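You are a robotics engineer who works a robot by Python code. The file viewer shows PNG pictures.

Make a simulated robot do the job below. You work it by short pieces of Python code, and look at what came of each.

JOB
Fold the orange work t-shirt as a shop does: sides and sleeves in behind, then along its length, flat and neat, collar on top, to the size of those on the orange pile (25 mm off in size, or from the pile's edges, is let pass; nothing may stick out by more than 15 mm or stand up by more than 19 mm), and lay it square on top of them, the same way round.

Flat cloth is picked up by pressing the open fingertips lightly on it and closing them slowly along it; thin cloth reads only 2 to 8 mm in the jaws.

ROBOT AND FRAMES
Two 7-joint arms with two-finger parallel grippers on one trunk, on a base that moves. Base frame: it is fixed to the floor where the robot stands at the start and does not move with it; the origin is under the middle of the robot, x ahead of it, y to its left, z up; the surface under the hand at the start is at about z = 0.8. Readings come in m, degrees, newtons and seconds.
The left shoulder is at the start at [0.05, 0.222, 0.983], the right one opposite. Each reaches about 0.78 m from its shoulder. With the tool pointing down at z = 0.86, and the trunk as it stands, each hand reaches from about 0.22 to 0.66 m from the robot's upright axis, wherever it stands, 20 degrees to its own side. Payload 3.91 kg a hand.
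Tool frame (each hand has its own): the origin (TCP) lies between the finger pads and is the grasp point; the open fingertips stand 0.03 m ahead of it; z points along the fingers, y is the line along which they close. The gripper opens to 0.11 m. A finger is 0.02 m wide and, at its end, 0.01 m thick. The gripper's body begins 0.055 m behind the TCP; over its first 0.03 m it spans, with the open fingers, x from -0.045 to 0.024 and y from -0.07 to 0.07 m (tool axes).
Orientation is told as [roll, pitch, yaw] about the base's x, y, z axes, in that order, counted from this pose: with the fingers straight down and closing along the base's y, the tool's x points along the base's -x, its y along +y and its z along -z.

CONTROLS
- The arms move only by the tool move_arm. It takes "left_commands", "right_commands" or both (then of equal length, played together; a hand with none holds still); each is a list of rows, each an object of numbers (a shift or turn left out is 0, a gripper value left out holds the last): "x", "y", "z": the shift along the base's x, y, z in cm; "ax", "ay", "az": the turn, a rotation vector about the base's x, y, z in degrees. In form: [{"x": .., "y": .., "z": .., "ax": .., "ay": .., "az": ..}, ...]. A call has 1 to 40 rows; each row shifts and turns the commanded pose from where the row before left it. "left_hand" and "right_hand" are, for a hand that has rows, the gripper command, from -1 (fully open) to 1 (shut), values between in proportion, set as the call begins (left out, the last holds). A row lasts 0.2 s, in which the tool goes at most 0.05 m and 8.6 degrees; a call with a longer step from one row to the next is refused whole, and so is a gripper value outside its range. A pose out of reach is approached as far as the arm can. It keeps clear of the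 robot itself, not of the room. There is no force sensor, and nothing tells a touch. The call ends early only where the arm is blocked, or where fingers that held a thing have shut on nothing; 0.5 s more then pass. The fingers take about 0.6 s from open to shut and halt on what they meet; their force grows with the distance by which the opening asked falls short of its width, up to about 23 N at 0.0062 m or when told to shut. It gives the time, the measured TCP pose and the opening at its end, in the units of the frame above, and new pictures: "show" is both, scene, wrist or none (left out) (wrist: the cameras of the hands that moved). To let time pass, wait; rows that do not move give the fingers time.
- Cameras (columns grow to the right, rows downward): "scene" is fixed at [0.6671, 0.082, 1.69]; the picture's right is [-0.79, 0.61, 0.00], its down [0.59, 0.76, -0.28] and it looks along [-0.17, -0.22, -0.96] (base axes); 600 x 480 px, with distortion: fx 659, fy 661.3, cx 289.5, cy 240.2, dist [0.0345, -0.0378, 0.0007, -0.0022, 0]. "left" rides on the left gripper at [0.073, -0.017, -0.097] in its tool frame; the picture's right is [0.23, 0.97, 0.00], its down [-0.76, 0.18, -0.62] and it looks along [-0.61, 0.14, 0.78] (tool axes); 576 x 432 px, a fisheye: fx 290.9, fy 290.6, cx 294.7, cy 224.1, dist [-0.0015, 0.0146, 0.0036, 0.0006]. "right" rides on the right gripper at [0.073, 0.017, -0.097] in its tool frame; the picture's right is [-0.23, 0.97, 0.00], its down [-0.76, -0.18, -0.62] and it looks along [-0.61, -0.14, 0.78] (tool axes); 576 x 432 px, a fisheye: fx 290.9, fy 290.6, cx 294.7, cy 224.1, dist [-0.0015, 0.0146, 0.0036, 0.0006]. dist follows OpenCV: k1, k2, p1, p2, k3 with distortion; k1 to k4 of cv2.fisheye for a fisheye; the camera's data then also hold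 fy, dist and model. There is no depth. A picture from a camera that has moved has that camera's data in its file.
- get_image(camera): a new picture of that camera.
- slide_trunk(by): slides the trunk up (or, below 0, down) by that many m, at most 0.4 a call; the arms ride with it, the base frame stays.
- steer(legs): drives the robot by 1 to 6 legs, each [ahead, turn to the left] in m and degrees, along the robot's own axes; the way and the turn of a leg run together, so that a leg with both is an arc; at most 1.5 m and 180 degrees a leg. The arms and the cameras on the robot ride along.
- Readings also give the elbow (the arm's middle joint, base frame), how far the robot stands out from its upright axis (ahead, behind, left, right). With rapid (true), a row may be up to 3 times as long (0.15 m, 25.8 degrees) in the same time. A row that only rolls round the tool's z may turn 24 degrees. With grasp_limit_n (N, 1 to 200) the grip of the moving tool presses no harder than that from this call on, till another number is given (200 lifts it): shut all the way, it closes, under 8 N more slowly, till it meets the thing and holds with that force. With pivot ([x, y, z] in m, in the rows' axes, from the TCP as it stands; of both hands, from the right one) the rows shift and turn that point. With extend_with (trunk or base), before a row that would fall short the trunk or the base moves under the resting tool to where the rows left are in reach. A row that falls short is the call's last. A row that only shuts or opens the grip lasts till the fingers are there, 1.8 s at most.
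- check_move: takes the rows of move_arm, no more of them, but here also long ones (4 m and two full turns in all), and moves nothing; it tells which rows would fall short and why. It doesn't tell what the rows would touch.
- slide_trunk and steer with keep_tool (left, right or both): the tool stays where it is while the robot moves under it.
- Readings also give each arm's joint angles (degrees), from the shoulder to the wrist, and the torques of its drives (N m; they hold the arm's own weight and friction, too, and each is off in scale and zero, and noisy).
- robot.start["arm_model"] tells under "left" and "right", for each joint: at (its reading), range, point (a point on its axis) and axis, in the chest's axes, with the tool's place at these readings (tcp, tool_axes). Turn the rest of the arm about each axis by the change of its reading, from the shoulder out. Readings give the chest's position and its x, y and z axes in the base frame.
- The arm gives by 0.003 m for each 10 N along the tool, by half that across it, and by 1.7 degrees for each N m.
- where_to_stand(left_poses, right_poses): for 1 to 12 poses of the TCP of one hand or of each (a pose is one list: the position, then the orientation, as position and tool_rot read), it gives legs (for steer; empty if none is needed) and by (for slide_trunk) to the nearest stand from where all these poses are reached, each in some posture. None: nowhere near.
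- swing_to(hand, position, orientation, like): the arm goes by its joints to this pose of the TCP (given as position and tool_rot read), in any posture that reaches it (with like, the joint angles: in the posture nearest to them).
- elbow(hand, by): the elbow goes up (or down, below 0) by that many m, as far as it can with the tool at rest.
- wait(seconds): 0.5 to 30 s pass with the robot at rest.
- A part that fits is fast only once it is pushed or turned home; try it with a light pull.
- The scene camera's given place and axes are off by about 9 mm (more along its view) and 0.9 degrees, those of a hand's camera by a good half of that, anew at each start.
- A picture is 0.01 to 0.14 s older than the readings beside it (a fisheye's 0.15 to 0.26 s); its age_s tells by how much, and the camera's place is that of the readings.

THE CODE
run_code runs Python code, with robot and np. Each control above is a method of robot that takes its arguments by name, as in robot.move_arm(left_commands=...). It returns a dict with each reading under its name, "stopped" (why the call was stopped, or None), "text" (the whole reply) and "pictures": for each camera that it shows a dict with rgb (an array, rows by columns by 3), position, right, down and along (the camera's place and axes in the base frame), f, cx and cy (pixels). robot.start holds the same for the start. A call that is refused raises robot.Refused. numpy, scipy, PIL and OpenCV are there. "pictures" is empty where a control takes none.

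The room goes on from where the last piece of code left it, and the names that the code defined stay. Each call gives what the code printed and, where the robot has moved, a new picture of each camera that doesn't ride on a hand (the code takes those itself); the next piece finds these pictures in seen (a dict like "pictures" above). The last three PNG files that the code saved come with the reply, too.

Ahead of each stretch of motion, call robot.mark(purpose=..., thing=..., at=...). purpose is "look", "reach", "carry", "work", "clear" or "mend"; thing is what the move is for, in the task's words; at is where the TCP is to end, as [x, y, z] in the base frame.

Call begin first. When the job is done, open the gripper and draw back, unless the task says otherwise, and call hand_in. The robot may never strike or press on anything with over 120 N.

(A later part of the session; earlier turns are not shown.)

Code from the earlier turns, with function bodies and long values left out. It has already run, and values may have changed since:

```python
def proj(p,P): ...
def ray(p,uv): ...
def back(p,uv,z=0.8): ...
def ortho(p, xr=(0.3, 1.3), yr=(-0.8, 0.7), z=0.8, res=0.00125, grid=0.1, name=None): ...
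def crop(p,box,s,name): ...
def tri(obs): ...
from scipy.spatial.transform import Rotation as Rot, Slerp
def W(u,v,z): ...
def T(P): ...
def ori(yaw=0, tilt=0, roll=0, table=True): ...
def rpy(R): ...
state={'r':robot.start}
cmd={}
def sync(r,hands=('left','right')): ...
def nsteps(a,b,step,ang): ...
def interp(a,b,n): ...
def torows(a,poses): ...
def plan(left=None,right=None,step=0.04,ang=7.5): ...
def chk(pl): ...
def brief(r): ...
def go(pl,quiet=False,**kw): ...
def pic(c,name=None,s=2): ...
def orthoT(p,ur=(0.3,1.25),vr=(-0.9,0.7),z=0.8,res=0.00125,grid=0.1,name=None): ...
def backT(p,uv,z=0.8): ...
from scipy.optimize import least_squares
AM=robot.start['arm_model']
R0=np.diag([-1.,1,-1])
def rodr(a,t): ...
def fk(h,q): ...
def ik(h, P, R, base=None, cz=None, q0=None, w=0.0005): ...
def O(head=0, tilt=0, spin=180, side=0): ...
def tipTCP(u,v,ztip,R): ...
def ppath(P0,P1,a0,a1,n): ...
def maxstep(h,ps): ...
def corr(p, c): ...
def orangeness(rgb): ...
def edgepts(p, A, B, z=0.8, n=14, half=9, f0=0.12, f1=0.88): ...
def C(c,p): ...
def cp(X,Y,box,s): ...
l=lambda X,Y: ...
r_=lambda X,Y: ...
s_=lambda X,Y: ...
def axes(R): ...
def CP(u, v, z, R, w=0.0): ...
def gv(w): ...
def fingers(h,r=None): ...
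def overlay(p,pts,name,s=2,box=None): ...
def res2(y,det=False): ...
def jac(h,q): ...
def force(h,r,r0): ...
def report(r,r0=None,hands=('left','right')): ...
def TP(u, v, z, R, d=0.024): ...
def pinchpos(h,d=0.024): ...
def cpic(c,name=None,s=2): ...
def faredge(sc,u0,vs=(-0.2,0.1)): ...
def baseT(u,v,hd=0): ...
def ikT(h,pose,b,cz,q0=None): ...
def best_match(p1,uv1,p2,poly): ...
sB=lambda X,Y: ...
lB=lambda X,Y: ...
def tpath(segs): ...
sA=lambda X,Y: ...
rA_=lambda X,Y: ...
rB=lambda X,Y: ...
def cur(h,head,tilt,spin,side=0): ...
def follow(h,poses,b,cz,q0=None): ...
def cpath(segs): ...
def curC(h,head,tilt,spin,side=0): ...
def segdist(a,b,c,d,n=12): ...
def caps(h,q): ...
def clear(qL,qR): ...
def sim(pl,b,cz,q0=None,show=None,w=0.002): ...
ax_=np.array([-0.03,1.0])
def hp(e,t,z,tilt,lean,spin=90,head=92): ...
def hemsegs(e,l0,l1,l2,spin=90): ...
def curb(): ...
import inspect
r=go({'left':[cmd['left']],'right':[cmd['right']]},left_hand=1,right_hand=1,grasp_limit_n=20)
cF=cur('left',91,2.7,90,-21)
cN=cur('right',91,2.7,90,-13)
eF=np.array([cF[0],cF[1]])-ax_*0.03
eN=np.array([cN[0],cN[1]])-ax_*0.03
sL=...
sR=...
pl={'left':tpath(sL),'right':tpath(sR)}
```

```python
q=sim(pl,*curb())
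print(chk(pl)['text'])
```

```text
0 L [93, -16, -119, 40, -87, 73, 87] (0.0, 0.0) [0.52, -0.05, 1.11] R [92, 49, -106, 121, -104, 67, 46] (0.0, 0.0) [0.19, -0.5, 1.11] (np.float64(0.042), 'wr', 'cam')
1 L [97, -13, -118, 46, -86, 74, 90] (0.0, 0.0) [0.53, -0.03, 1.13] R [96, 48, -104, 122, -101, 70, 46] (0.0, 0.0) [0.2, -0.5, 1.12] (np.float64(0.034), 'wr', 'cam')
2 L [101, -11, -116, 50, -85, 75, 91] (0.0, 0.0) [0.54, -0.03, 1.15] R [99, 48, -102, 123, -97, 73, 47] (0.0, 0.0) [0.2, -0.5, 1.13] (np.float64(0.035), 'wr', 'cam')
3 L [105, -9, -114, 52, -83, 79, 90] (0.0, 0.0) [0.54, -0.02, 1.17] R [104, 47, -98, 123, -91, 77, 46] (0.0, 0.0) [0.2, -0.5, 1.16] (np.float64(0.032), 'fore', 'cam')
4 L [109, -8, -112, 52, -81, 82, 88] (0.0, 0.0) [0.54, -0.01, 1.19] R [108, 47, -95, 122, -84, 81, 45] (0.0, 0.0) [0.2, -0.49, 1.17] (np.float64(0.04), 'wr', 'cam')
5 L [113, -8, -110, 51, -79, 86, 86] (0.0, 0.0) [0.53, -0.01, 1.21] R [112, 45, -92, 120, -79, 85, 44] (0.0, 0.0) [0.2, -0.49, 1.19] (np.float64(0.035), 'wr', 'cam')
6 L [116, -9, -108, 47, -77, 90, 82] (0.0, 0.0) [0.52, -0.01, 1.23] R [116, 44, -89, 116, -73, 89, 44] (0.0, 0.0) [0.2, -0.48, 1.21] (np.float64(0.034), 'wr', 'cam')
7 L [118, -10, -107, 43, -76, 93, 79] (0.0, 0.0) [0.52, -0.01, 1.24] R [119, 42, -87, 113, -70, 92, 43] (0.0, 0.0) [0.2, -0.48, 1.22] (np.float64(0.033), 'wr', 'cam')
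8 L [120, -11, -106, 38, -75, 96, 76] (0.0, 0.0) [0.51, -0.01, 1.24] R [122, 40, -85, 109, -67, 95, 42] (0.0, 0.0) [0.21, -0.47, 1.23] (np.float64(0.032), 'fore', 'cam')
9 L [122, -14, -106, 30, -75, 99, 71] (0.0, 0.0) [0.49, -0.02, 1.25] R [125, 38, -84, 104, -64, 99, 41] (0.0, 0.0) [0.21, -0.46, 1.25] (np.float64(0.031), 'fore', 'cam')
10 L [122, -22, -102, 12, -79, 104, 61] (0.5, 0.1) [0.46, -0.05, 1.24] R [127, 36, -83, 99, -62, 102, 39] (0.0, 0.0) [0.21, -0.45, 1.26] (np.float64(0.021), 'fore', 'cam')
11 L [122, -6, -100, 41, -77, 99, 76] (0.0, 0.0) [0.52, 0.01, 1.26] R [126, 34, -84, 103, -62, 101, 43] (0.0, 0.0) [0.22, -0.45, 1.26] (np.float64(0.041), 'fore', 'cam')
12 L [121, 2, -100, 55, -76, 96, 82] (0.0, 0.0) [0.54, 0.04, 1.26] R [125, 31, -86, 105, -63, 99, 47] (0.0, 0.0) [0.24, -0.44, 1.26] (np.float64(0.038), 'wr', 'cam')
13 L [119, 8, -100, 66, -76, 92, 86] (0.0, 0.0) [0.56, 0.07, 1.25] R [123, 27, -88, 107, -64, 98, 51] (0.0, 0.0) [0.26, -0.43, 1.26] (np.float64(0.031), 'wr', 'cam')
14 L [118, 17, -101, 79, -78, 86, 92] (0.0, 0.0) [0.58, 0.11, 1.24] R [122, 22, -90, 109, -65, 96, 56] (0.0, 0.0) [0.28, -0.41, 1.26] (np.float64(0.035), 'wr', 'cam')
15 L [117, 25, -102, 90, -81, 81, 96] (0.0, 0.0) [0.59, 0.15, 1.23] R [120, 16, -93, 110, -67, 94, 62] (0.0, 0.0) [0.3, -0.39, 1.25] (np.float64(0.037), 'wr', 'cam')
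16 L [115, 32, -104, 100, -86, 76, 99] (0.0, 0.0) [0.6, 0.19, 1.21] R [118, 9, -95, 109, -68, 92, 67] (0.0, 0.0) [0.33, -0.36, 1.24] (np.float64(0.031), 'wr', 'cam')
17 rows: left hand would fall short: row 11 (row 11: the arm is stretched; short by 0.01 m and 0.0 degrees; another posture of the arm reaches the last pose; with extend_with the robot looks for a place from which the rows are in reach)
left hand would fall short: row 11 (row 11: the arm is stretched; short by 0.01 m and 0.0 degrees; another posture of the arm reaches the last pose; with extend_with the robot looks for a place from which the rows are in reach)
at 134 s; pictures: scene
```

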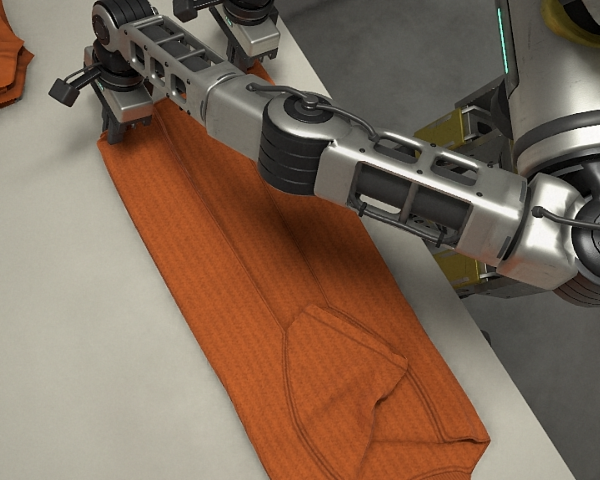

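```python
sL=[cF,(hp(eF,0.048,0.89,0,21),3),(hp(eF,0.07,1.05,0,21),4),(hp(eF,0.09,1.165,0,21),3),(hp(eF,0.14,1.09,-5,15),3),(hp(eF,0.22,1.0,-12,15),3)]
sR=[cN,(hp(eN,0.048,0.89,0,13),3),(hp(eN,0.07,1.05,0,13),4),(hp(eN,0.09,1.165,0,13),3),(hp(eN,0.14,1.09,-5,5),3),(hp(eN,0.22,1.0,-12,0),3)]
pl={'left':tpath(sL),'right':tpath(sR)}
t=chk(pl)['text'];print(t)
if 'fall short' not in t:
    robot.mark(purpose="work",thing="fold the hem of the t-shirt up to the shoulders",at=[float(x) for x in pl['left'][-1][0]])
    r=go({h:p[:4] for h,p in pl.items()})
    pL=cpic('left','l0.png'); pR=cpic('right','r0.png'); pS=cpic('scene','s0.png')
```

```text
16 rows: every row is in reach
every row is in reach
t 135.4 stopped None base [0.1704, -0.0223, -37.0] chest z 1.1025
  left uvz [ 0.655  -0.2917  0.9522] rot [-0.5, 20.9, 172.9] w 0.0057 q [104.5, -8.6, -111.8, 52.8, -85.0, 80.3, 89.7] tq [11.11, 2.57, 4.32, -3.96, -0.4, 0.21, -0.04]
  right uvz [ 0.4518 -0.2944  0.9536] rot [-0.2, 13.2, 173.3] w 0.0057 q [103.8, 47.3, -97.8, 124.1, -90.4, 77.6, 47.1] tq [9.7, -0.46, 6.59, -1.12, -0.34, -0.25, -0.06]
at 136 s; pictures: scene, l0.png, r0.png, s0.png
```

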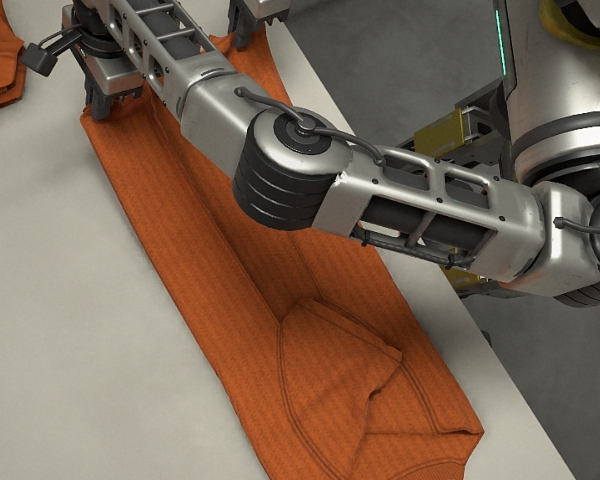

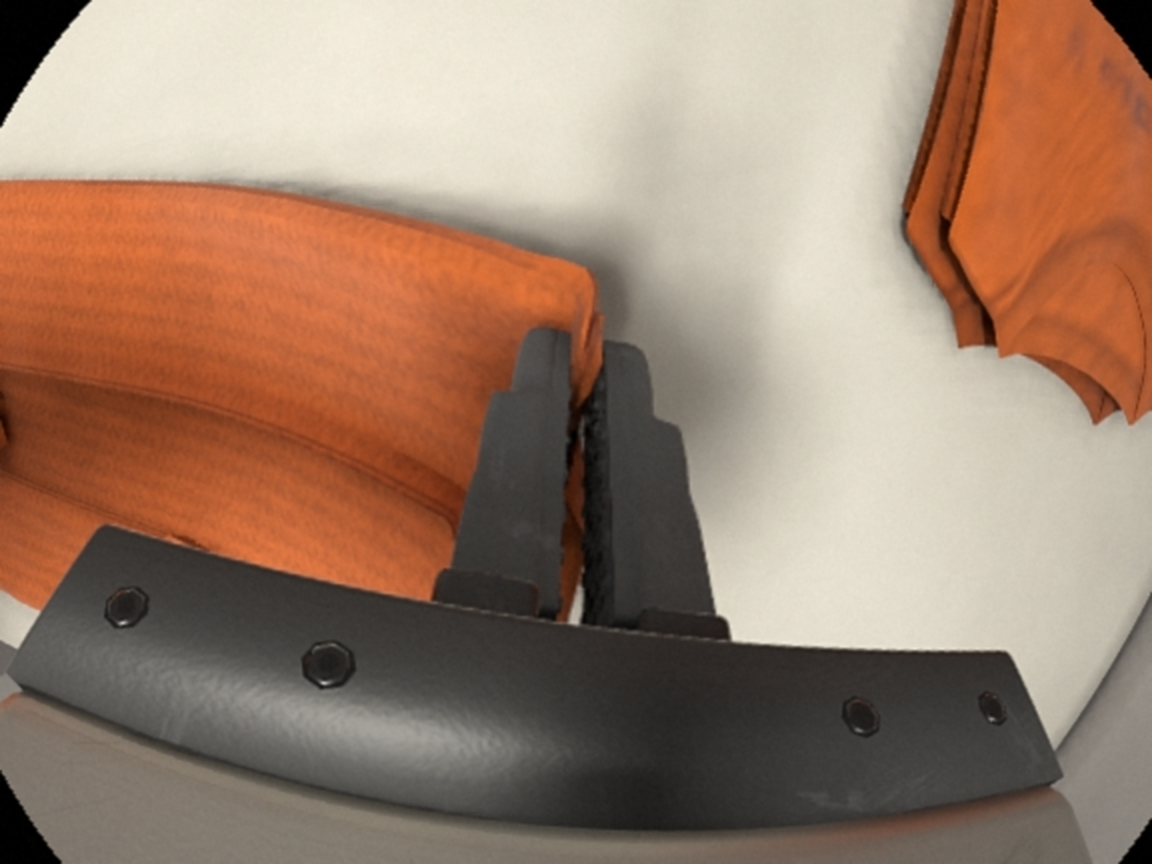

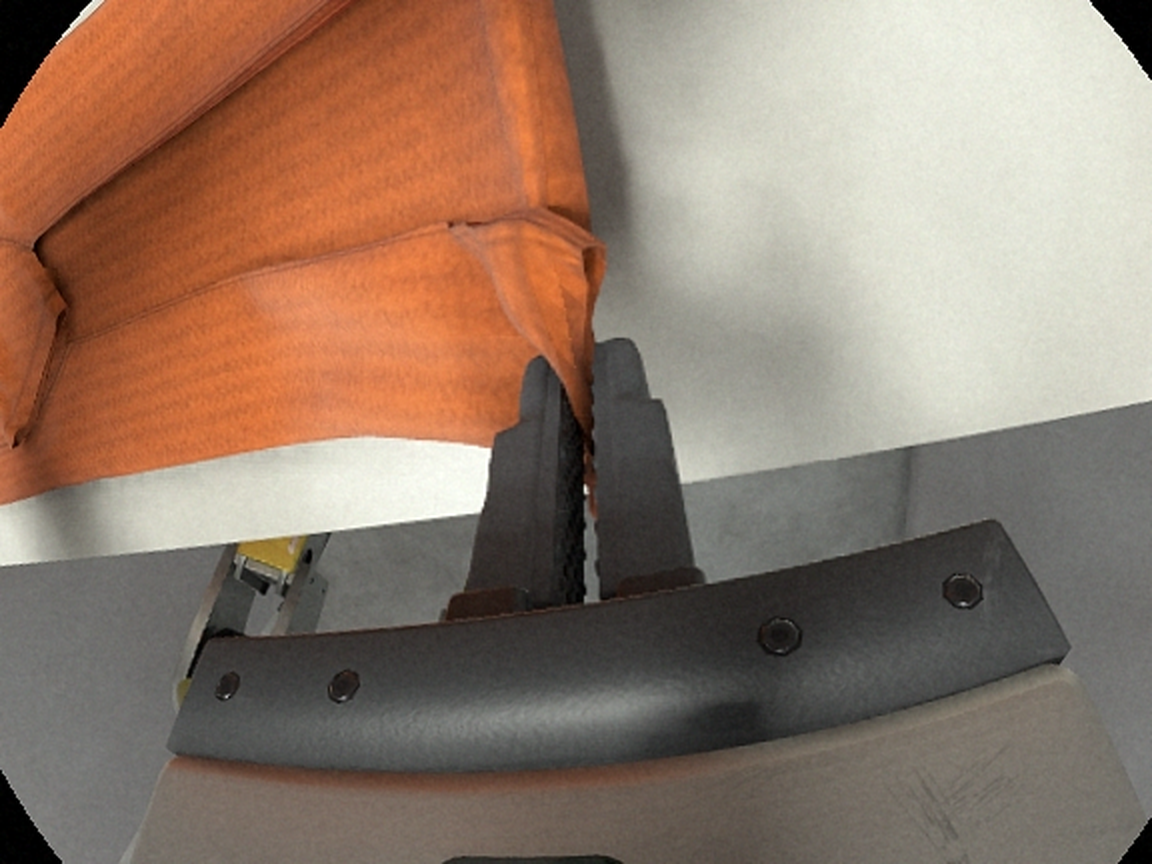

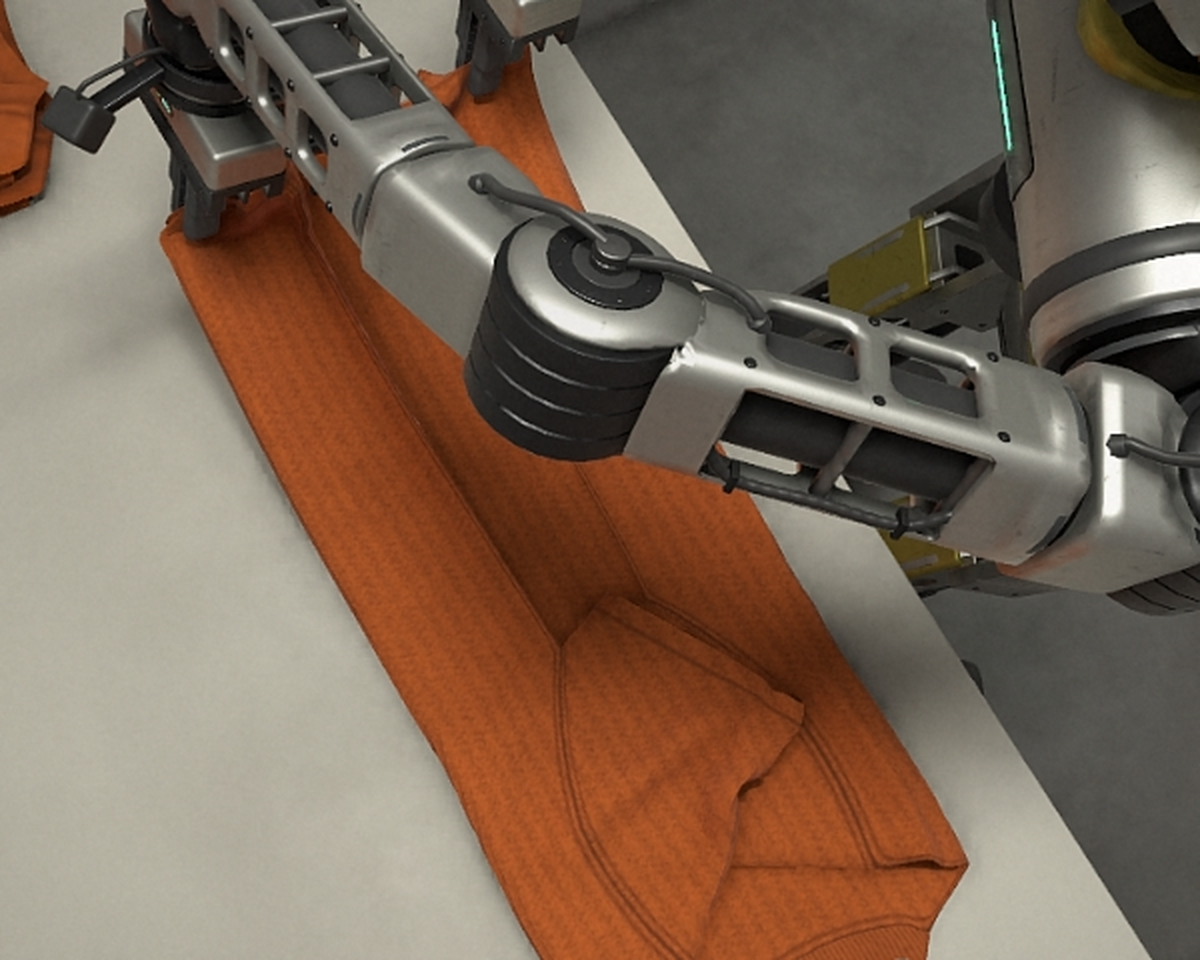

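```python
r=go({h:p[4:10] for h,p in pl.items()})
pL=cpic('left','l0.png'); pR=cpic('right','r0.png'); pS=cpic('scene','s0.png')
```

```text
t 137.4 stopped None base [0.1704, -0.0222, -37.0] chest z 1.1031
  left uvz [ 0.6542 -0.255   1.1874] rot [-0.5, 20.9, 172.9] w 0.0057 q [124.4, -10.9, -101.6, 33.0, -76.9, 102.8, 70.1] tq [9.91, 4.78, 2.68, -4.04, -0.39, 0.1, -0.03]
  right uvz [ 0.451  -0.258   1.1888] rot [-0.2, 13.1, 173.4] w 0.0057 q [127.4, 34.6, -81.8, 100.9, -61.4, 101.1, 43.1] tq [10.04, -0.18, 5.86, -3.89, -0.2, -0.11, -0.06]
at 138 s; pictures: scene, l0.png, r0.png, s0.png
```

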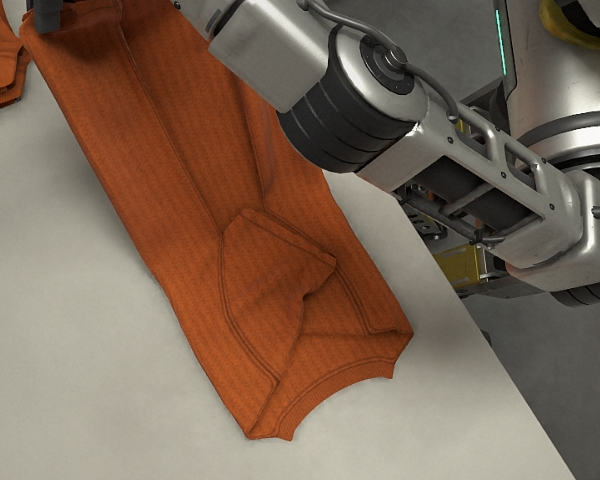

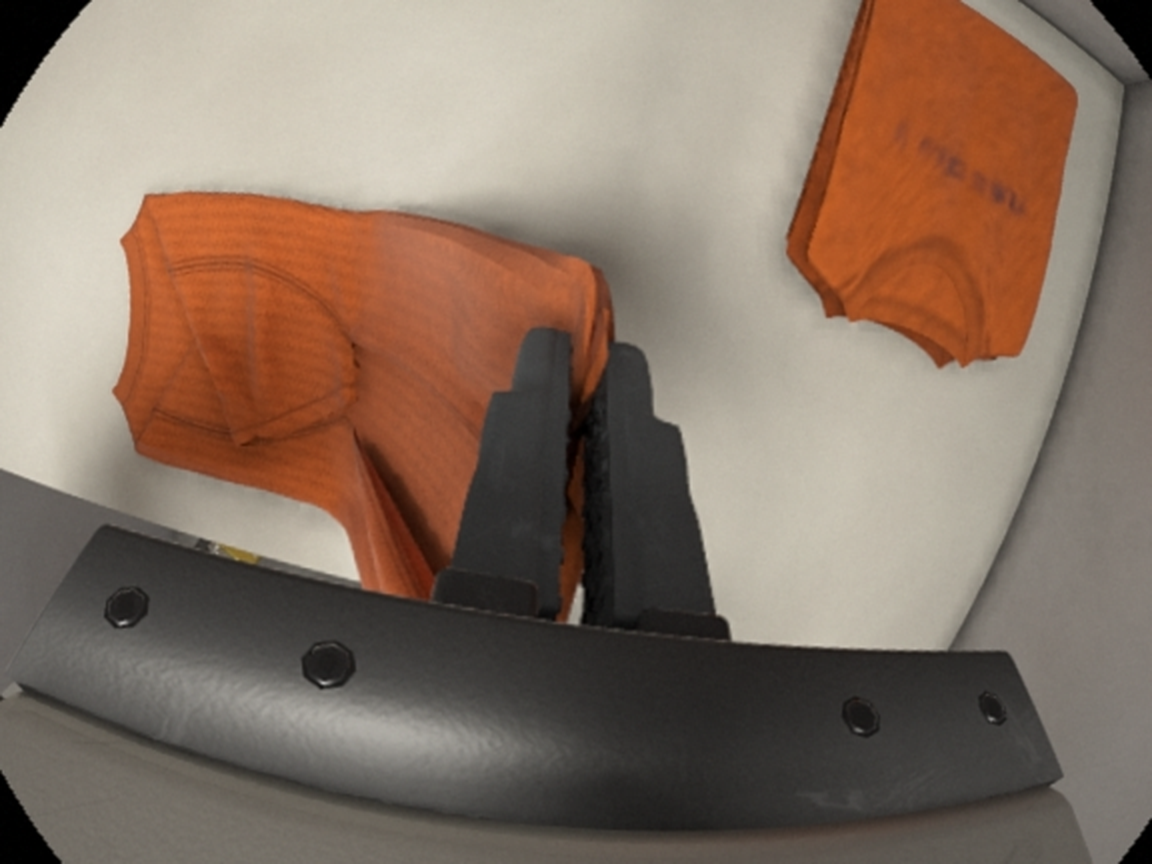

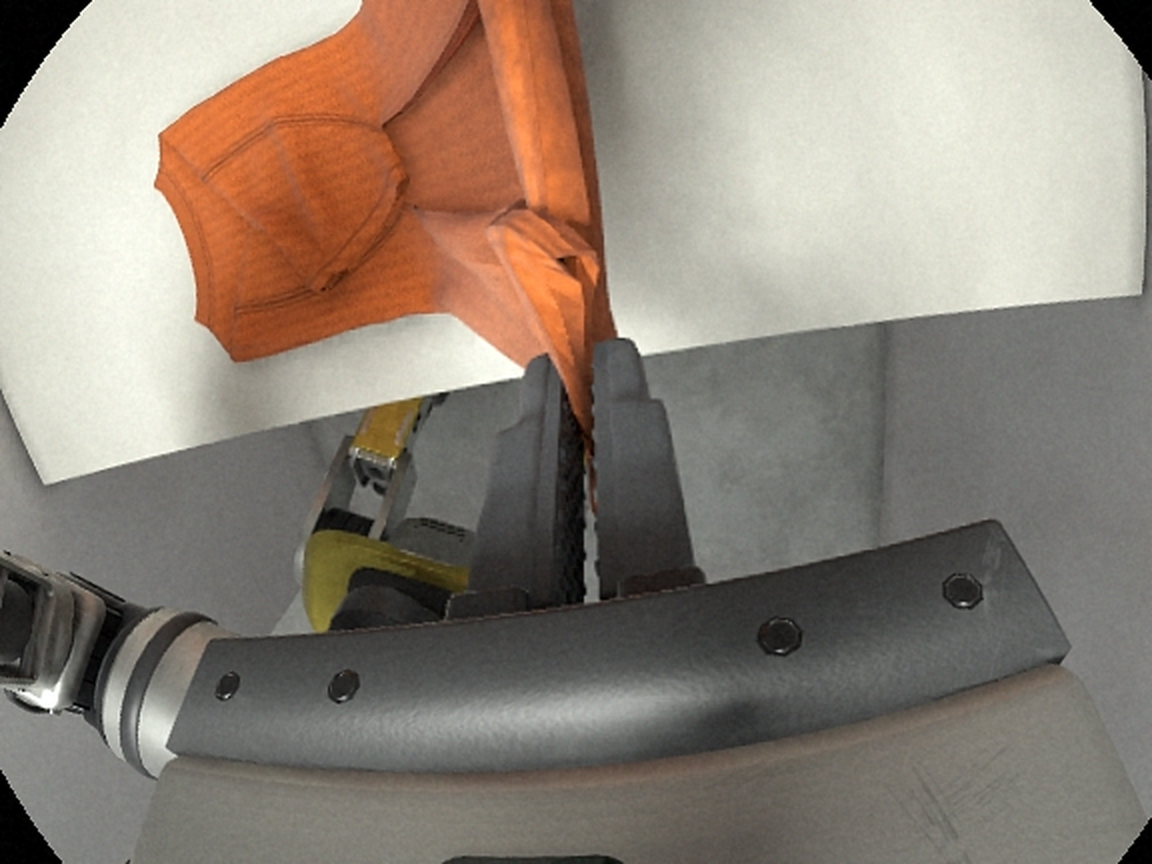

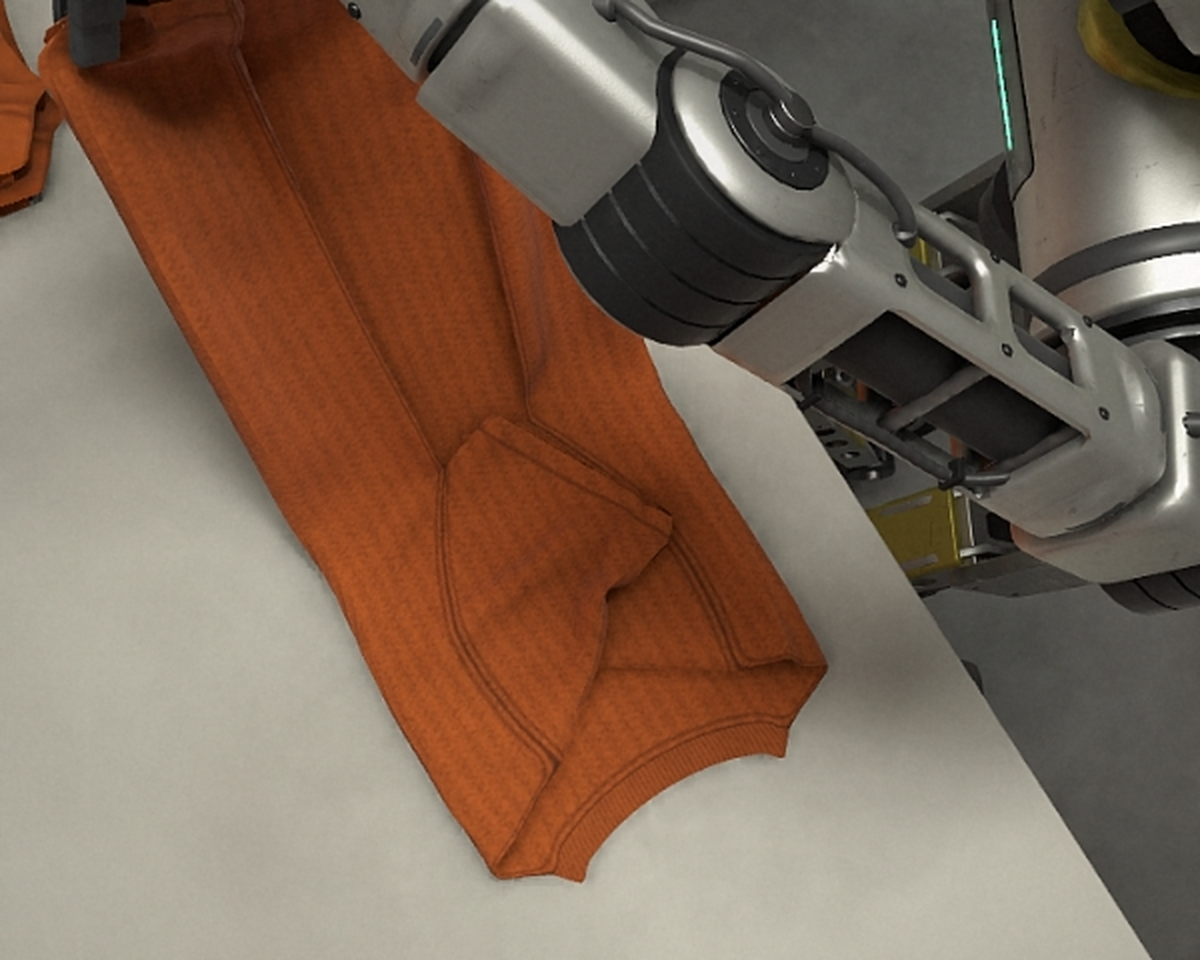

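```python
for n,uv in dict(shF=(497,876),tipF=(583,881),tipN=(784,757),shN=(828,667),dip=(680,781),bendF=(325,575),bendN=(668,400)).items():
    print(n,backT(pS,(uv[0]/2,uv[1]/2),0.803).round(3))
for n,uv in dict(shF=(147,195),tipF=(121,241),tipN=(112,393),shN=(136,452),bendN=(335,510),bendF=(370,212)).items():
    print('L',n,backT(pL,(uv[0]/2,uv[1]/2),0.803).round(3))
for n,uv in dict(shF=(160,134),tipF=(154,184),tipN=(196,320),shN=(236,361),bendN=(445,313),bendF=(355,20)).items():
    print('R',n,backT(pR,(uv[0]/2,uv[1]/2),0.803).round(3))
print(pinchpos('left'),pinchpos('right'))
orthoT(pS,(0.3,0.9),(-0.4,0.4),0.803,0.001,0.05,'o1.png');orthoT(pL,(0.3,1.2),(-0.85,0.4),0.803,0.00125,0.1,'o2.png')
```

```text
shF [[0.694 0.153 0.803]]
tipF [[0.647 0.183 0.803]]
tipN [[0.493 0.181 0.803]]
shN [[0.436 0.146 0.803]]
dip [[0.561 0.161 0.803]]
bendF [[ 0.702 -0.078  0.803]]
bendN [[ 0.433 -0.071  0.803]]
L shF [[0.698 0.157 0.803]]
L tipF [[0.651 0.183 0.803]]
L tipN [[0.496 0.181 0.803]]
L shN [[0.438 0.147 0.803]]
L bendN [[ 0.432 -0.091  0.803]]
L bendF [[ 0.707 -0.083  0.803]]
R shF [[0.693 0.155 0.803]]
R tipF [[0.646 0.18  0.803]]
R tipN [[0.491 0.177 0.803]]
R shN [[0.435 0.142 0.803]]
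R bendN [[ 0.425 -0.102  0.803]]
R bendF [[ 0.71  -0.084  0.803]]
[ 0.66239205 -0.25480721  1.165     ] [ 0.45659937 -0.25773481  1.165     ]
at 138 s; pictures: o1.png, o2.png
```

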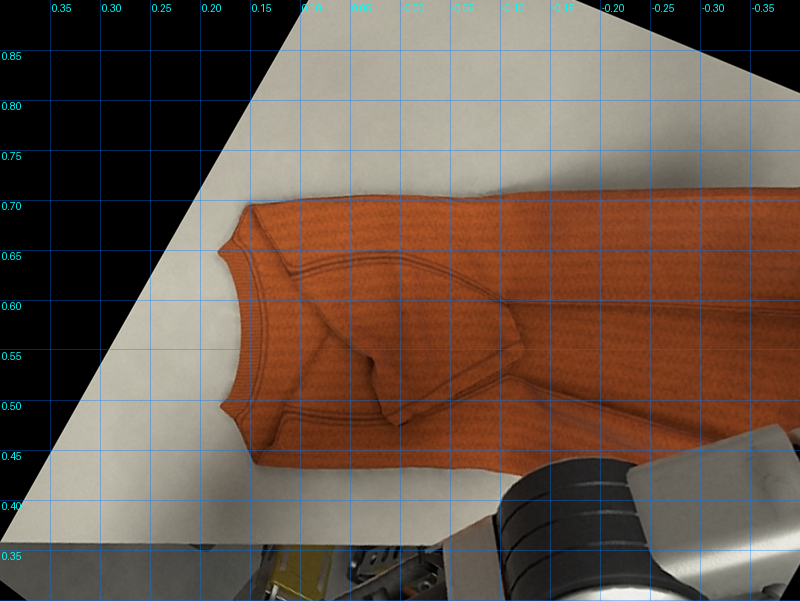

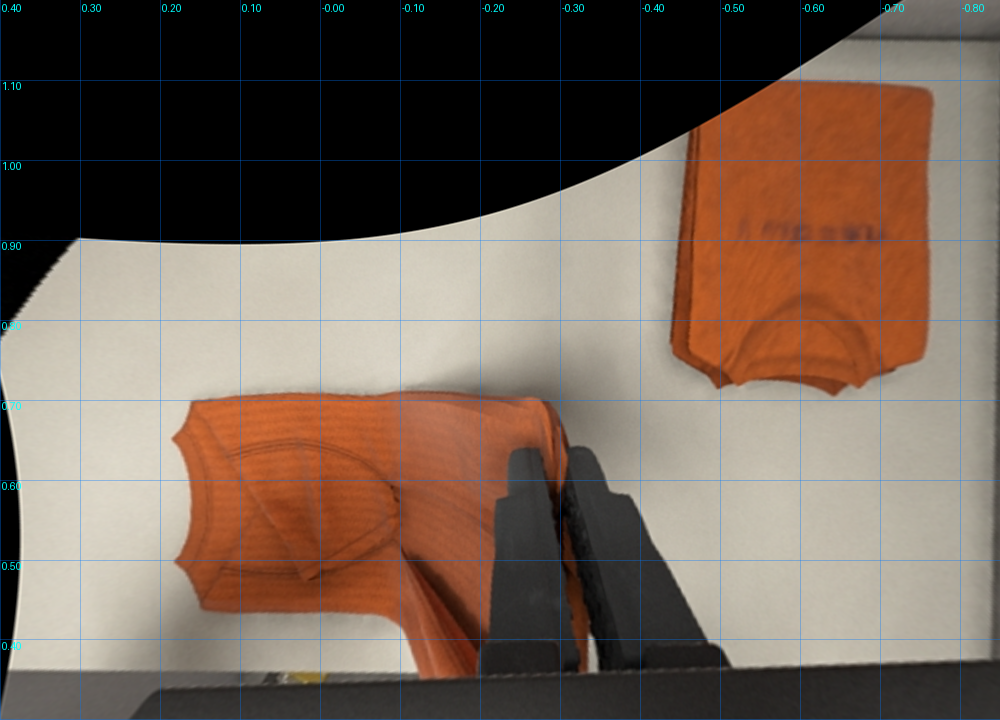

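```python
def hq(u,v,z,tilt,lean,head=91): return (u,v,z,head,tilt,90,-lean)
cF=cur('left',92,0,90,-21); cN=cur('right',92,0,90,-13)
D=0.2058
def both(pts):
    # pts: (uc,v,z,tilt,leanF,leanN,n)
    sL=[(hq(p[0]+D/2,p[1]+0.0015,p[2],p[3],p[4]),p[6]) for p in pts]
    sR=[(hq(p[0]-D/2,p[1]-0.0015,p[2],p[3],p[5]),p[6]) for p in pts]
    return sL,sR
p1=[(0.563,-0.235,1.12,0,20,11,2),(0.567,-0.20,1.09,-2,19,8,1),(0.57,-0.15,1.065,-6,17,5,2),(0.572,-0.10,1.04,-10,15,2,2)]
p2=[(0.573,-0.045,1.0,-15,12,0,2),(0.573,0.0,0.955,-20,9,0,2),(0.573,0.045,0.905,-26,6,0,2),(0.573,0.083,0.86,-32,3,0,2),(0.573,0.105,0.83,-38,0,0,1)]
a,b_=both(p1); pl1={'left':tpath([cF]+a),'right':tpath([cN]+b_)}
c,d=both(p2); pl2={'left':tpath([a[-1][0]]+c),'right':tpath([b_[-1][0]]+d)}
b0,cz=curb()
q=sim(pl1,b0,cz)
print('turn')
hd=np.linspace(b0[2],b0[2]+31,6)
q2=sim({h:[pl1[h][-1]]*6 for h in pl1},[(b0[0],b0[1],x) for x in hd],cz,q0=q)
print('down')
q3=sim(pl2,(b0[0],b0[1],hd[-1]),cz,q0=q2)
print('no turn')
q3=sim(pl2,b0,cz,q0=q)
```

```text
0 L [124, -4, -102, 47, -77, 100, 77] (0.0, 0.0) [0.52, 0.02, 1.26] R [126, 33, -83, 104, -62, 99, 46] (0.0, 0.0) [0.22, -0.44, 1.26] (np.float64(0.029), 'fore', 'cam')
1 L [123, 1, -102, 55, -77, 97, 80] (0.0, 0.0) [0.54, 0.04, 1.26] R [124, 32, -84, 106, -63, 96, 49] (0.0, 0.0) [0.23, -0.44, 1.25] (np.float64(0.035), 'wr', 'cam')
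2 L [122, 12, -102, 71, -78, 92, 86] (0.0, 0.0) [0.56, 0.09, 1.26] R [123, 25, -87, 107, -64, 94, 54] (0.0, 0.0) [0.26, -0.42, 1.26] (np.float64(0.035), 'wr', 'cam')
3 L [122, 19, -102, 80, -78, 90, 89] (0.0, 0.0) [0.58, 0.13, 1.25] R [123, 20, -88, 106, -64, 93, 58] (0.0, 0.0) [0.28, -0.4, 1.26] (np.float64(0.033), 'wr', 'cam')
4 L [121, 25, -102, 88, -79, 87, 90] (0.0, 0.0) [0.58, 0.16, 1.24] R [123, 14, -89, 105, -64, 93, 61] (0.0, 0.0) [0.3, -0.38, 1.26] (np.float64(0.028), 'wr', 'cam')
5 L [121, 32, -102, 94, -80, 85, 91] (0.0, 0.0) [0.59, 0.19, 1.23] R [123, 8, -90, 102, -64, 93, 64] (0.0, 0.0) [0.32, -0.35, 1.27] (np.float64(0.031), 'wr', 'cam')
6 L [120, 39, -103, 100, -81, 83, 91] (0.0, 0.0) [0.59, 0.23, 1.22] R [123, 2, -91, 99, -63, 93, 67] (0.0, 0.0) [0.33, -0.33, 1.27] (np.float64(0.035), 'wr', 'cam')
turn
0 L [120, 39, -103, 100, -81, 83, 91] (0.0, 0.0) [0.59, 0.23, 1.22] R [123, 2, -91, 99, -63, 93, 67] (0.0, 0.0) [0.33, -0.33, 1.27] (np.float64(0.035), 'wr', 'cam')
1 L [118, 30, -101, 94, -80, 81, 88] (0.0, 0.0) [0.57, 0.22, 1.23] R [124, 8, -92, 104, -62, 93, 71] (0.0, 0.0) [0.35, -0.33, 1.27] (np.float64(0.031), 'wr', 'cam')
2 L [116, 21, -99, 87, -79, 80, 84] (0.0, 0.0) [0.55, 0.22, 1.23] R [125, 14, -94, 109, -61, 93, 75] (0.0, 0.0) [0.38, -0.34, 1.27] (np.float64(0.03), 'wr', 'cam')
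3 L [115, 12, -98, 80, -79, 79, 79] (0.0, 0.0) [0.53, 0.21, 1.23] R [126, 20, -95, 114, -60, 93, 80] (0.0, 0.0) [0.4, -0.35, 1.27] (np.float64(0.029), 'wr', 'cam')
4 L [114, 3, -96, 72, -78, 79, 74] (0.0, 0.0) [0.51, 0.2, 1.22] R [127, 26, -96, 119, -58, 94, 84] (0.0, 0.0) [0.42, -0.35, 1.27] (np.float64(0.03), 'wr', 'cam')
5 L [113, -6, -95, 63, -77, 79, 69] (0.0, 0.0) [0.48, 0.19, 1.22] R [129, 33, -97, 124, -57, 95, 88] (0.0, 0.0) [0.44, -0.35, 1.27] (np.float64(0.032), 'wr', 'cam')
down
0 L [110, 2, -95, 71, -77, 76, 70] (0.0, 0.0) [0.49, 0.23, 1.2] R [127, 25, -99, 121, -58, 93, 92] (0.0, 0.0) [0.46, -0.31, 1.27] (np.float64(0.039), 'wr', 'cam')
1 L [108, 8, -96, 77, -78, 73, 69] (0.0, 0.0) [0.49, 0.26, 1.19] R [124, 17, -101, 116, -59, 92, 94] (0.0, 0.0) [0.48, -0.27, 1.26] (np.float64(0.036), 'wr', 'cam')
2 L [105, 14, -96, 82, -78, 69, 67] (0.0, 0.0) [0.49, 0.29, 1.18] R [122, 10, -103, 113, -61, 91, 96] (0.0, 0.0) [0.49, -0.24, 1.26] (np.float64(0.04), 'wr', 'cam')
3 L [102, 19, -97, 85, -78, 66, 65] (0.0, 0.0) [0.49, 0.32, 1.16] R [119, 3, -105, 108, -62, 90, 98] (0.0, 0.0) [0.49, -0.2, 1.24] (np.float64(0.044), 'wr', 'cam')
4 L [98, 24, -97, 87, -78, 63, 61] (0.0, 0.0) [0.48, 0.34, 1.14] R [116, -4, -107, 102, -63, 90, 98] (0.0, 0.0) [0.5, -0.16, 1.23] (np.float64(0.047), 'wr', 'cam')
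5 L [94, 29, -97, 88, -77, 60, 55] (0.0, 0.0) [0.48, 0.37, 1.12] R [113, -11, -110, 95, -64, 91, 98] (0.0, 0.0) [0.5, -0.13, 1.21] (np.float64(0.05), 'wr', 'cam')
6 L [90, 33, -96, 87, -74, 58, 49] (0.0, 0.0) [0.47, 0.38, 1.1] R [110, -18, -112, 88, -64, 93, 97] (0.0, 0.0) [0.49, -0.09, 1.19] (np.float64(0.053), 'fore', 'fore')
7 L [86, 36, -95, 86, -71, 57, 42] (0.0, 0.0) [0.46, 0.4, 1.08] R [99, -22, -110, 79, -72, 101, 98] (0.0, 0.0) [0.49, -0.08, 1.14] (np.float64(0.046), 'fore', 'fore')
8 L [78, 38, -92, 80, -64, 57, 29] (0.0, 0.0) [0.45, 0.41, 1.05] R [82, -22, -102, 72, -90, 114, 98] (20.3, 2.7) [0.49, -0.07, 1.06] (np.float64(0.049), 'fore', 'fore')
no turn
0 L [119, 46, -103, 106, -82, 79, 90] (0.0, 0.0) [0.59, 0.26, 1.21] R [123, -5, -93, 96, -63, 93, 69] (0.0, 0.0) [0.35, -0.29, 1.26] (np.float64(0.034), 'wr', 'cam')
1 L [117, 54, -104, 111, -83, 76, 88] (0.0, 0.0) [0.58, 0.3, 1.19] R [122, -13, -94, 92, -63, 93, 71] (0.0, 0.0) [0.36, -0.26, 1.25] (np.float64(0.039), 'wr', 'cam')
2 L [115, 60, -105, 115, -85, 73, 85] (0.0, 0.0) [0.57, 0.32, 1.17] R [121, -19, -96, 88, -64, 92, 73] (0.0, 0.0) [0.37, -0.23, 1.24] (np.float64(0.036), 'wr', 'cam')
3 L [113, 67, -106, 117, -85, 69, 81] (0.0, 0.0) [0.56, 0.35, 1.15] R [107, -22, -90, 88, -78, 103, 79] (11.5, 1.4) [0.4, -0.22, 1.18] (np.float64(0.053), 'wr', 'cam')
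4 L [110, 74, -108, 119, -86, 64, 75] (0.0, 0.0) [0.54, 0.38, 1.13] R [100, -22, -90, 90, -84, 105, 82] (36.3, 4.2) [0.4, -0.23, 1.15] (np.float64(0.062), 'body', 'cam')
5 L [107, 80, -110, 119, -85, 59, 68] (0.0, 0.0) [0.52, 0.4, 1.12] R [91, -22, -90, 91, -93, 108, 83] (60.9, 7.0) [0.41, -0.23, 1.11] (np.float64(0.071), 'body', 'cam')
6 L [104, 84, -112, 118, -82, 55, 60] (0.0, 0.0) [0.51, 0.41, 1.11] R [82, -22, -90, 92, -102, 113, 83] (82.5, 9.2) [0.41, -0.23, 1.07] (np.float64(0.072), 'up', 'fore')
7 L [101, 88, -114, 115, -77, 51, 50] (0.0, 0.0) [0.49, 0.42, 1.1] R [75, -22, -92, 92, -109, 114, 82] (101.7, 11.8) [0.4, -0.22, 1.03] (np.float64(0.072), 'up', 'fore')
8 L [97, 90, -118, 109, -63, 45, 31] (0.0, 0.0) [0.48, 0.43, 1.1] R [69, -22, -96, 90, -116, 114, 81] (127.2, 16.2) [0.39, -0.22, 1.0] (np.float64(0.084), 'up', 'fore')
at 138 s; pictures: none, as the robot has not moved
```

```python
def tryplan(k,hdg,verbose=False,fw=0.0):
    pts=[(0.563,-0.235,1.12,0,20,11,2),(0.567,-0.20,1.09,-2,19,8,1),(0.57,-0.15,1.065,-5,17,5,2),(0.572,-0.10,1.04,-7,15,2,2),
     (0.573,-0.045,1.0,-9,13,0,2),(0.573,0.0,0.955,-14,10,0,2),(0.573,0.045,0.905,-24,6,0,2),(0.573,0.083,0.86,-34,3,0,2),(0.573,0.105,0.83,-42,0,0,2),(0.573,0.11,0.82,-47,0,0,1),(0.573,0.15,0.82,-47,0,0,1),(0.573,0.17,0.88,-40,0,0,2)]
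    a,b_=both(pts[:k]); pl1={'left':tpath([cF]+a),'right':tpath([cN]+b_)}
    c,d=both(pts[k:]); pl2={'left':tpath([a[-1][0]]+c),'right':tpath([b_[-1][0]]+d)}
    b0,cz=curb()
    q=sim(pl1,b0,cz,show=[])
    hd=np.linspace(b0[2],hdg-8.6,6)
    q2=sim({h:[pl1[h][-1]]*6 for h in pl1},[(b0[0],b0[1],x) for x in hd],cz,q0=q,show=[])
    q3=sim(pl2,(b0[0],b0[1],hd[-1]),cz,q0=q2,show=None if verbose else [len(pl2['left'])-5,len(pl2['left'])-3])
for k,hdg in [(5,15),(5,22),(5,30),(6,30)]:
    print(k,hdg); tryplan(k,hdg)
```

```text
5 15
8 L [119, 49, -106, 109, -83, 80, 89] (0.0, 0.0) [0.59, 0.27, 1.2] R [120, -9, -93, 95, -63, 89, 71] (0.0, 0.0) [0.36, -0.28, 1.25] (np.float64(0.036), 'wr', 'cam')
5 L [108, -14, -96, 57, -76, 77, 58] (0.0, 0.0) [0.45, 0.21, 1.19] R [128, 35, -103, 129, -58, 88, 101] (0.0, 0.0) [0.51, -0.29, 1.26] (np.float64(0.029), 'fore', 'fore')
7 L [76, 18, -87, 62, -61, 64, 18] (0.0, 0.0) [0.42, 0.37, 1.03] R [97, -22, -121, 72, -64, 102, 100] (0.0, 0.0) [0.5, -0.01, 1.13] (np.float64(0.0), 'fore', 'fore')
9 L [72, 22, -84, 57, -56, 68, 8] (0.0, 0.0) [0.4, 0.39, 1.02] R [84, -22, -110, 63, -80, 114, 100] (27.8, 4.0) [0.5, -0.0, 1.07] (np.float64(0.003), 'fore', 'fore')
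11 L [81, 25, -86, 63, -59, 72, 17] (0.0, 0.0) [0.4, 0.41, 1.06] R [92, -22, -104, 65, -75, 114, 101] (21.6, 2.9) [0.5, -0.0, 1.11] (np.float64(0.004), 'fore', 'fore')
5 22
8 L [119, 49, -106, 109, -83, 80, 89] (0.0, 0.0) [0.59, 0.27, 1.2] R [120, -9, -93, 95, -63, 89, 71] (0.0, 0.0) [0.36, -0.28, 1.25] (np.float64(0.036), 'wr', 'cam')
5 L [106, -22, -90, 50, -80, 79, 53] (7.3, 0.9) [0.42, 0.2, 1.18] R [131, 43, -105, 135, -56, 88, 106] (0.0, 0.0) [0.54, -0.29, 1.25] (np.float64(0.022), 'fore', 'fore')
7 L [74, 4, -82, 48, -66, 71, 14] (0.0, 0.0) [0.4, 0.34, 1.02] R [99, -15, -123, 80, -61, 98, 105] (0.0, 0.0) [0.53, 0.01, 1.14] (np.float64(-0.023), 'fore', 'fore')
9 L [71, 7, -78, 42, -62, 75, 3] (0.0, 0.0) [0.39, 0.35, 1.01] R [85, -22, -115, 58, -73, 114, 101] (2.1, 0.3) [0.5, 0.04, 1.07] (np.float64(-0.048), 'fore', 'fore')
11 L [79, 11, -80, 50, -64, 78, 13] (0.0, 0.0) [0.39, 0.37, 1.05] R [94, -20, -108, 63, -69, 114, 102] (0.0, 0.0) [0.51, 0.03, 1.12] (np.float64(-0.046), 'fore', 'fore')
5 30
8 L [119, 49, -106, 109, -83, 80, 89] (0.0, 0.0) [0.59, 0.27, 1.2] R [120, -9, -93, 95, -63, 89, 71] (0.0, 0.0) [0.36, -0.28, 1.25] (np.float64(0.036), 'wr', 'cam')
5 L [106, -22, -90, 58, -79, 73, 53] (39.8, 4.6) [0.39, 0.24, 1.18] R [134, 52, -106, 141, -55, 92, 112] (0.0, 0.0) [0.56, -0.28, 1.24] (np.float64(0.017), 'body', 'cam')
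7 L [75, -15, -80, 24, -66, 78, 2] (0.0, 0.0) [0.39, 0.27, 1.03] R [99, -5, -123, 88, -61, 96, 111] (0.0, 0.0) [0.56, 0.02, 1.14] (np.float64(-0.054), 'fore', 'fore')
9 L [75, -17, -76, 8, -63, 84, -11] (3.5, 0.4) [0.39, 0.26, 1.04] R [93, -16, -124, 68, -59, 105, 104] (0.0, 0.0) [0.52, 0.06, 1.11] (np.float64(-0.065), 'fore', 'fore')
11 L [81, -8, -78, 26, -65, 85, 2] (0.0, 0.0) [0.38, 0.31, 1.06] R [102, -12, -118, 73, -57, 104, 106] (0.0, 0.0) [0.53, 0.05, 1.15] (np.float64(-0.076), 'fore', 'fore')
6 30
10 L [115, 63, -108, 116, -86, 73, 83] (0.0, 0.0) [0.57, 0.33, 1.16] R [119, -22, -97, 88, -65, 88, 75] (0.0, 0.0) [0.38, -0.21, 1.23] (np.float64(0.047), 'wr', 'cam')
5 L [98, -22, -90, 50, -79, 74, 44] (12.0, 1.4) [0.4, 0.24, 1.14] R [129, 35, -115, 134, -60, 82, 115] (0.0, 0.0) [0.58, -0.2, 1.26] (np.float64(0.01), 'fore', 'fore')
5 L [75, -15, -80, 24, -66, 78, 2] (0.0, 0.0) [0.39, 0.27, 1.03] R [102, -6, -125, 88, -58, 94, 110] (0.0, 0.0) [0.55, 0.02, 1.15] (np.float64(-0.061), 'fore', 'fore')
7 L [75, -17, -76, 8, -63, 84, -11] (3.5, 0.4) [0.39, 0.26, 1.04] R [95, -17, -127, 68, -57, 103, 103] (0.0, 0.0) [0.52, 0.06, 1.12] (np.float64(-0.066), 'fore', 'fore')
9 L [81, -8, -78, 26, -65, 85, 2] (0.0, 0.0) [0.38, 0.31, 1.06] R [104, -13, -120, 73, -55, 103, 105] (0.0, 0.0) [0.53, 0.05, 1.16] (np.float64(-0.079), 'fore', 'fore')
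at 138 s; pictures: none, as the robot has not moved
```

```python
def sweep(h,P,R,base,cz,q0,j=2,vals=np.arange(-144,-40,8.),marg=3):
    B=Rot.from_euler('z',base[2],degrees=True).as_matrix()
    Pc=B.T@(np.asarray(P)-np.array([base[0],base[1],cz])); Rc=B.T@R.as_matrix()@R0
    rg=np.array(AM[h]['range']); lo=rg[:,0]+marg;hi=rg[:,1]-marg
    lo[3]=12
    idx=[i for i in range(7) if i!=j]; out=[]
    for v in vals:
        def f(x):
            q=np.zeros(7); q[idx]=x; q[j]=v
            p,Rm,_=fk(h,q); return np.r_[(p-Pc)*100,Rot.from_matrix(Rm@Rc.T).as_rotvec()*30]
        x0=np.clip(np.array(q0,float),lo+.1,hi-.1)[idx]
        s=least_squares(f,x0,bounds=(lo[idx],hi[idx]),max_nfev=30)
        if s.cost<1e-3:
            q=np.zeros(7); q[idx]=s.x; q[j]=v; out.append(q)
    return out
import time
t0=time.time()
b0,cz0=curb()
for tilt in (-35,-45):
  for hdg in (10,17,24):
    for cz in (1.0,1.1,1.2):
        b=(b0[0],b0[1],hdg-8.6)
        PL=TP(0.676,0.135,0.82,O(91,tilt,90,0)); PR=TP(0.47,0.132,0.82,O(91,tilt,90,0))
        A=sweep('left',*PL,b,cz,[80,20,-90,60,-60,65,10]); Bq=sweep('right',*PR,b,cz,[95,-15,-120,70,-65,100,100])
        best=max([(clear(a,c),a.round().tolist(),c.round().tolist()) for a in A for c in Bq],key=lambda x:x[0][0]) if A and Bq else None
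        print(tilt,hdg,cz,len(A),len(Bq),best)
print(time.time()-t0)
```

```text
-35 10 1.0 13 0 None
-35 10 1.1 13 0 None
-35 10 1.2 13 0 None
-35 17 1.0 13 2 ((np.float64(-0.001), 'fore', 'fore'), [115.0, 4.0, -144.0, 63.0, 1.0, 59.0, -3.0], [110.0, -17.0, -112.0, 76.0, -56.0, 104.0, 100.0])
-35 17 1.1 13 2 ((np.float64(0.022), 'fore', 'fore'), [102.0, 3.0, -144.0, 59.0, -1.0, 52.0, -7.0], [91.0, -17.0, -112.0, 72.0, -74.0, 103.0, 104.0])
-35 17 1.2 13 2 ((np.float64(0.027), 'fore', 'fore'), [86.0, -1.0, -144.0, 43.0, -3.0, 52.0, -13.0], [66.0, -17.0, -104.0, 60.0, -102.0, 108.0, 99.0])
-35 24 1.0 13 4 ((np.float64(-0.022), 'fore', 'fore'), [111.0, -7.0, -144.0, 50.0, 4.0, 66.0, -4.0], [125.0, -17.0, -128.0, 84.0, -39.0, 90.0, 95.0])
-35 24 1.1 13 4 ((np.float64(-0.002), 'fore', 'fore'), [97.0, -8.0, -144.0, 44.0, -0.0, 60.0, -8.0], [84.0, -7.0, -104.0, 80.0, -81.0, 109.0, 111.0])
-35 24 1.2 13 4 ((np.float64(-0.015), 'fore', 'fore'), [76.0, -14.0, -144.0, 18.0, -5.0, 65.0, -13.0], [68.0, -8.0, -104.0, 69.0, -98.0, 107.0, 106.0])
-45 10 1.0 13 0 None
-45 10 1.1 13 0 None
-45 10 1.2 13 0 None
-45 17 1.0 13 0 None
-45 17 1.1 13 0 None
-45 17 1.2 13 0 None
-45 24 1.0 13 1 ((np.float64(-0.021), 'fore', 'fore'), [107.0, -4.0, -144.0, 49.0, 13.0, 67.0, -11.0], [111.0, -17.0, -120.0, 75.0, -49.0, 108.0, 101.0])
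-45 24 1.1 13 1 ((np.float64(-0.009), 'fore', 'fore'), [93.0, -6.0, -144.0, 40.0, 9.0, 64.0, -16.0], [92.0, -17.0, -120.0, 69.0, -65.0, 106.0, 104.0])
-45 24 1.2 0 2 None
6.753099203109741
at 138 s; pictures: none, as the robot has not moved
```

```python
pts=[(0.563,-0.235,1.12,0,20,11,2),(0.567,-0.20,1.09,-2,19,8,1),(0.57,-0.15,1.065,-4,17,5,2),(0.572,-0.10,1.04,-6,15,2,2),
     (0.573,-0.045,1.0,-9,13,0,2),(0.573,0.0,0.955,-13,11,0,2),(0.573,0.045,0.905,-18,8,0,2),(0.573,0.083,0.86,-24,5,0,2),(0.573,0.105,0.83,-28,3,0,1)]
k=4
a,b_=both(pts[:k]); pl1={'left':tpath([cF]+a),'right':tpath([cN]+b_)}
c,d=both(pts[k:]); pl2={'left':tpath([a[-1][0]]+c),'right':tpath([b_[-1][0]]+d)}
q=sim(pl1,b0,cz0,show=[])
hd=np.linspace(b0[2],7-8.6,6)
q2=sim({h:[pl1[h][-1]]*6 for h in pl1},[(b0[0],b0[1],x) for x in hd],cz0,q0=q,show=[])
q3=sim(pl2,(b0[0],b0[1],hd[-1]),cz0,q0=q2)
print(chk(pl1)['text'],maxstep(pl1) if 0 else '')
```

```text
6 L [121, 36, -104, 98, -80, 86, 90] (0.0, 0.0) [0.59, 0.21, 1.23] R [122, 4, -91, 101, -62, 91, 66] (0.0, 0.0) [0.33, -0.34, 1.26] (np.float64(0.036), 'wr', 'cam')
5 L [113, -16, -95, 52, -76, 83, 63] (0.0, 0.0) [0.46, 0.16, 1.21] R [129, 41, -96, 128, -57, 94, 91] (0.0, 0.0) [0.46, -0.37, 1.25] (np.float64(0.028), 'wr', 'cam')
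0 L [111, -8, -96, 61, -77, 80, 65] (0.0, 0.0) [0.47, 0.2, 1.21] R [126, 34, -98, 126, -58, 91, 94] (0.0, 0.0) [0.48, -0.33, 1.25] (np.float64(0.038), 'wr', 'cam')
1 L [109, -2, -97, 69, -78, 77, 65] (0.0, 0.0) [0.48, 0.23, 1.2] R [124, 27, -100, 123, -60, 89, 97] (0.0, 0.0) [0.49, -0.3, 1.25] (np.float64(0.032), 'wr', 'cam')
2 L [106, 4, -97, 74, -79, 73, 65] (0.0, 0.0) [0.48, 0.27, 1.18] R [121, 20, -102, 120, -62, 87, 99] (0.0, 0.0) [0.5, -0.26, 1.25] (np.float64(0.04), 'wr', 'cam')
3 L [103, 9, -98, 78, -80, 71, 64] (0.0, 0.0) [0.48, 0.29, 1.17] R [119, 13, -104, 116, -64, 86, 101] (0.0, 0.0) [0.51, -0.23, 1.24] (np.float64(0.041), 'wr', 'cam')
4 L [100, 14, -98, 81, -80, 68, 62] (0.0, 0.0) [0.48, 0.32, 1.15] R [116, 6, -106, 111, -66, 85, 103] (0.0, 0.0) [0.52, -0.19, 1.23] (np.float64(0.044), 'wr', 'cam')
5 L [96, 18, -98, 83, -80, 65, 58] (0.0, 0.0) [0.47, 0.34, 1.13] R [113, -1, -108, 105, -67, 85, 103] (0.0, 0.0) [0.52, -0.15, 1.21] (np.float64(0.044), 'fore', 'fore')
6 L [93, 22, -98, 83, -79, 63, 53] (0.0, 0.0) [0.46, 0.36, 1.12] R [110, -7, -110, 98, -67, 86, 103] (0.0, 0.0) [0.52, -0.12, 1.2] (np.float64(0.042), 'fore', 'fore')
7 L [89, 26, -97, 82, -77, 61, 47] (0.0, 0.0) [0.45, 0.38, 1.1] R [106, -14, -113, 90, -67, 88, 101] (0.0, 0.0) [0.51, -0.09, 1.17] (np.float64(0.042), 'fore', 'fore')
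8 L [83, 29, -96, 79, -74, 59, 38] (0.0, 0.0) [0.44, 0.39, 1.07] R [101, -22, -117, 79, -68, 90, 99] (0.0, 0.0) [0.5, -0.05, 1.15] (np.float64(0.035), 'fore', 'fore')
7 rows: every row is in reach
every row is in reach
at 138 s; pictures: scene
```

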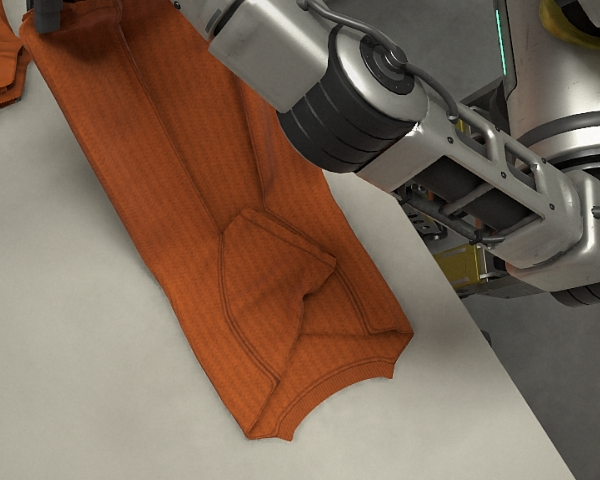

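```python
r=go({h:p[:3] for h,p in pl1.items()})
pL=cpic('left','l0.png'); pR=cpic('right','r0.png'); pS=cpic('scene','s0.png')
```

```text
t 139.5 stopped None base [0.1703, -0.0223, -37.0] chest z 1.1031
  left uvz [ 0.6628 -0.1972  1.1116] rot [2.0, 19.1, 172.9] w 0.0057 q [121.6, 11.4, -102.2, 71.3, -78.1, 92.1, 86.0] tq [9.35, 1.57, 6.02, -4.08, -0.41, 0.08, 0.02]
  right uvz [ 0.4605 -0.2006  1.1133] rot [1.9, 8.3, 172.4] w 0.0057 q [122.4, 25.8, -86.1, 107.6, -64.4, 94.4, 55.2] tq [9.69, 0.52, 6.12, -3.9, -0.16, 0.03, -0.07]
at 140 s; pictures: scene, l0.png, r0.png, s0.png
```

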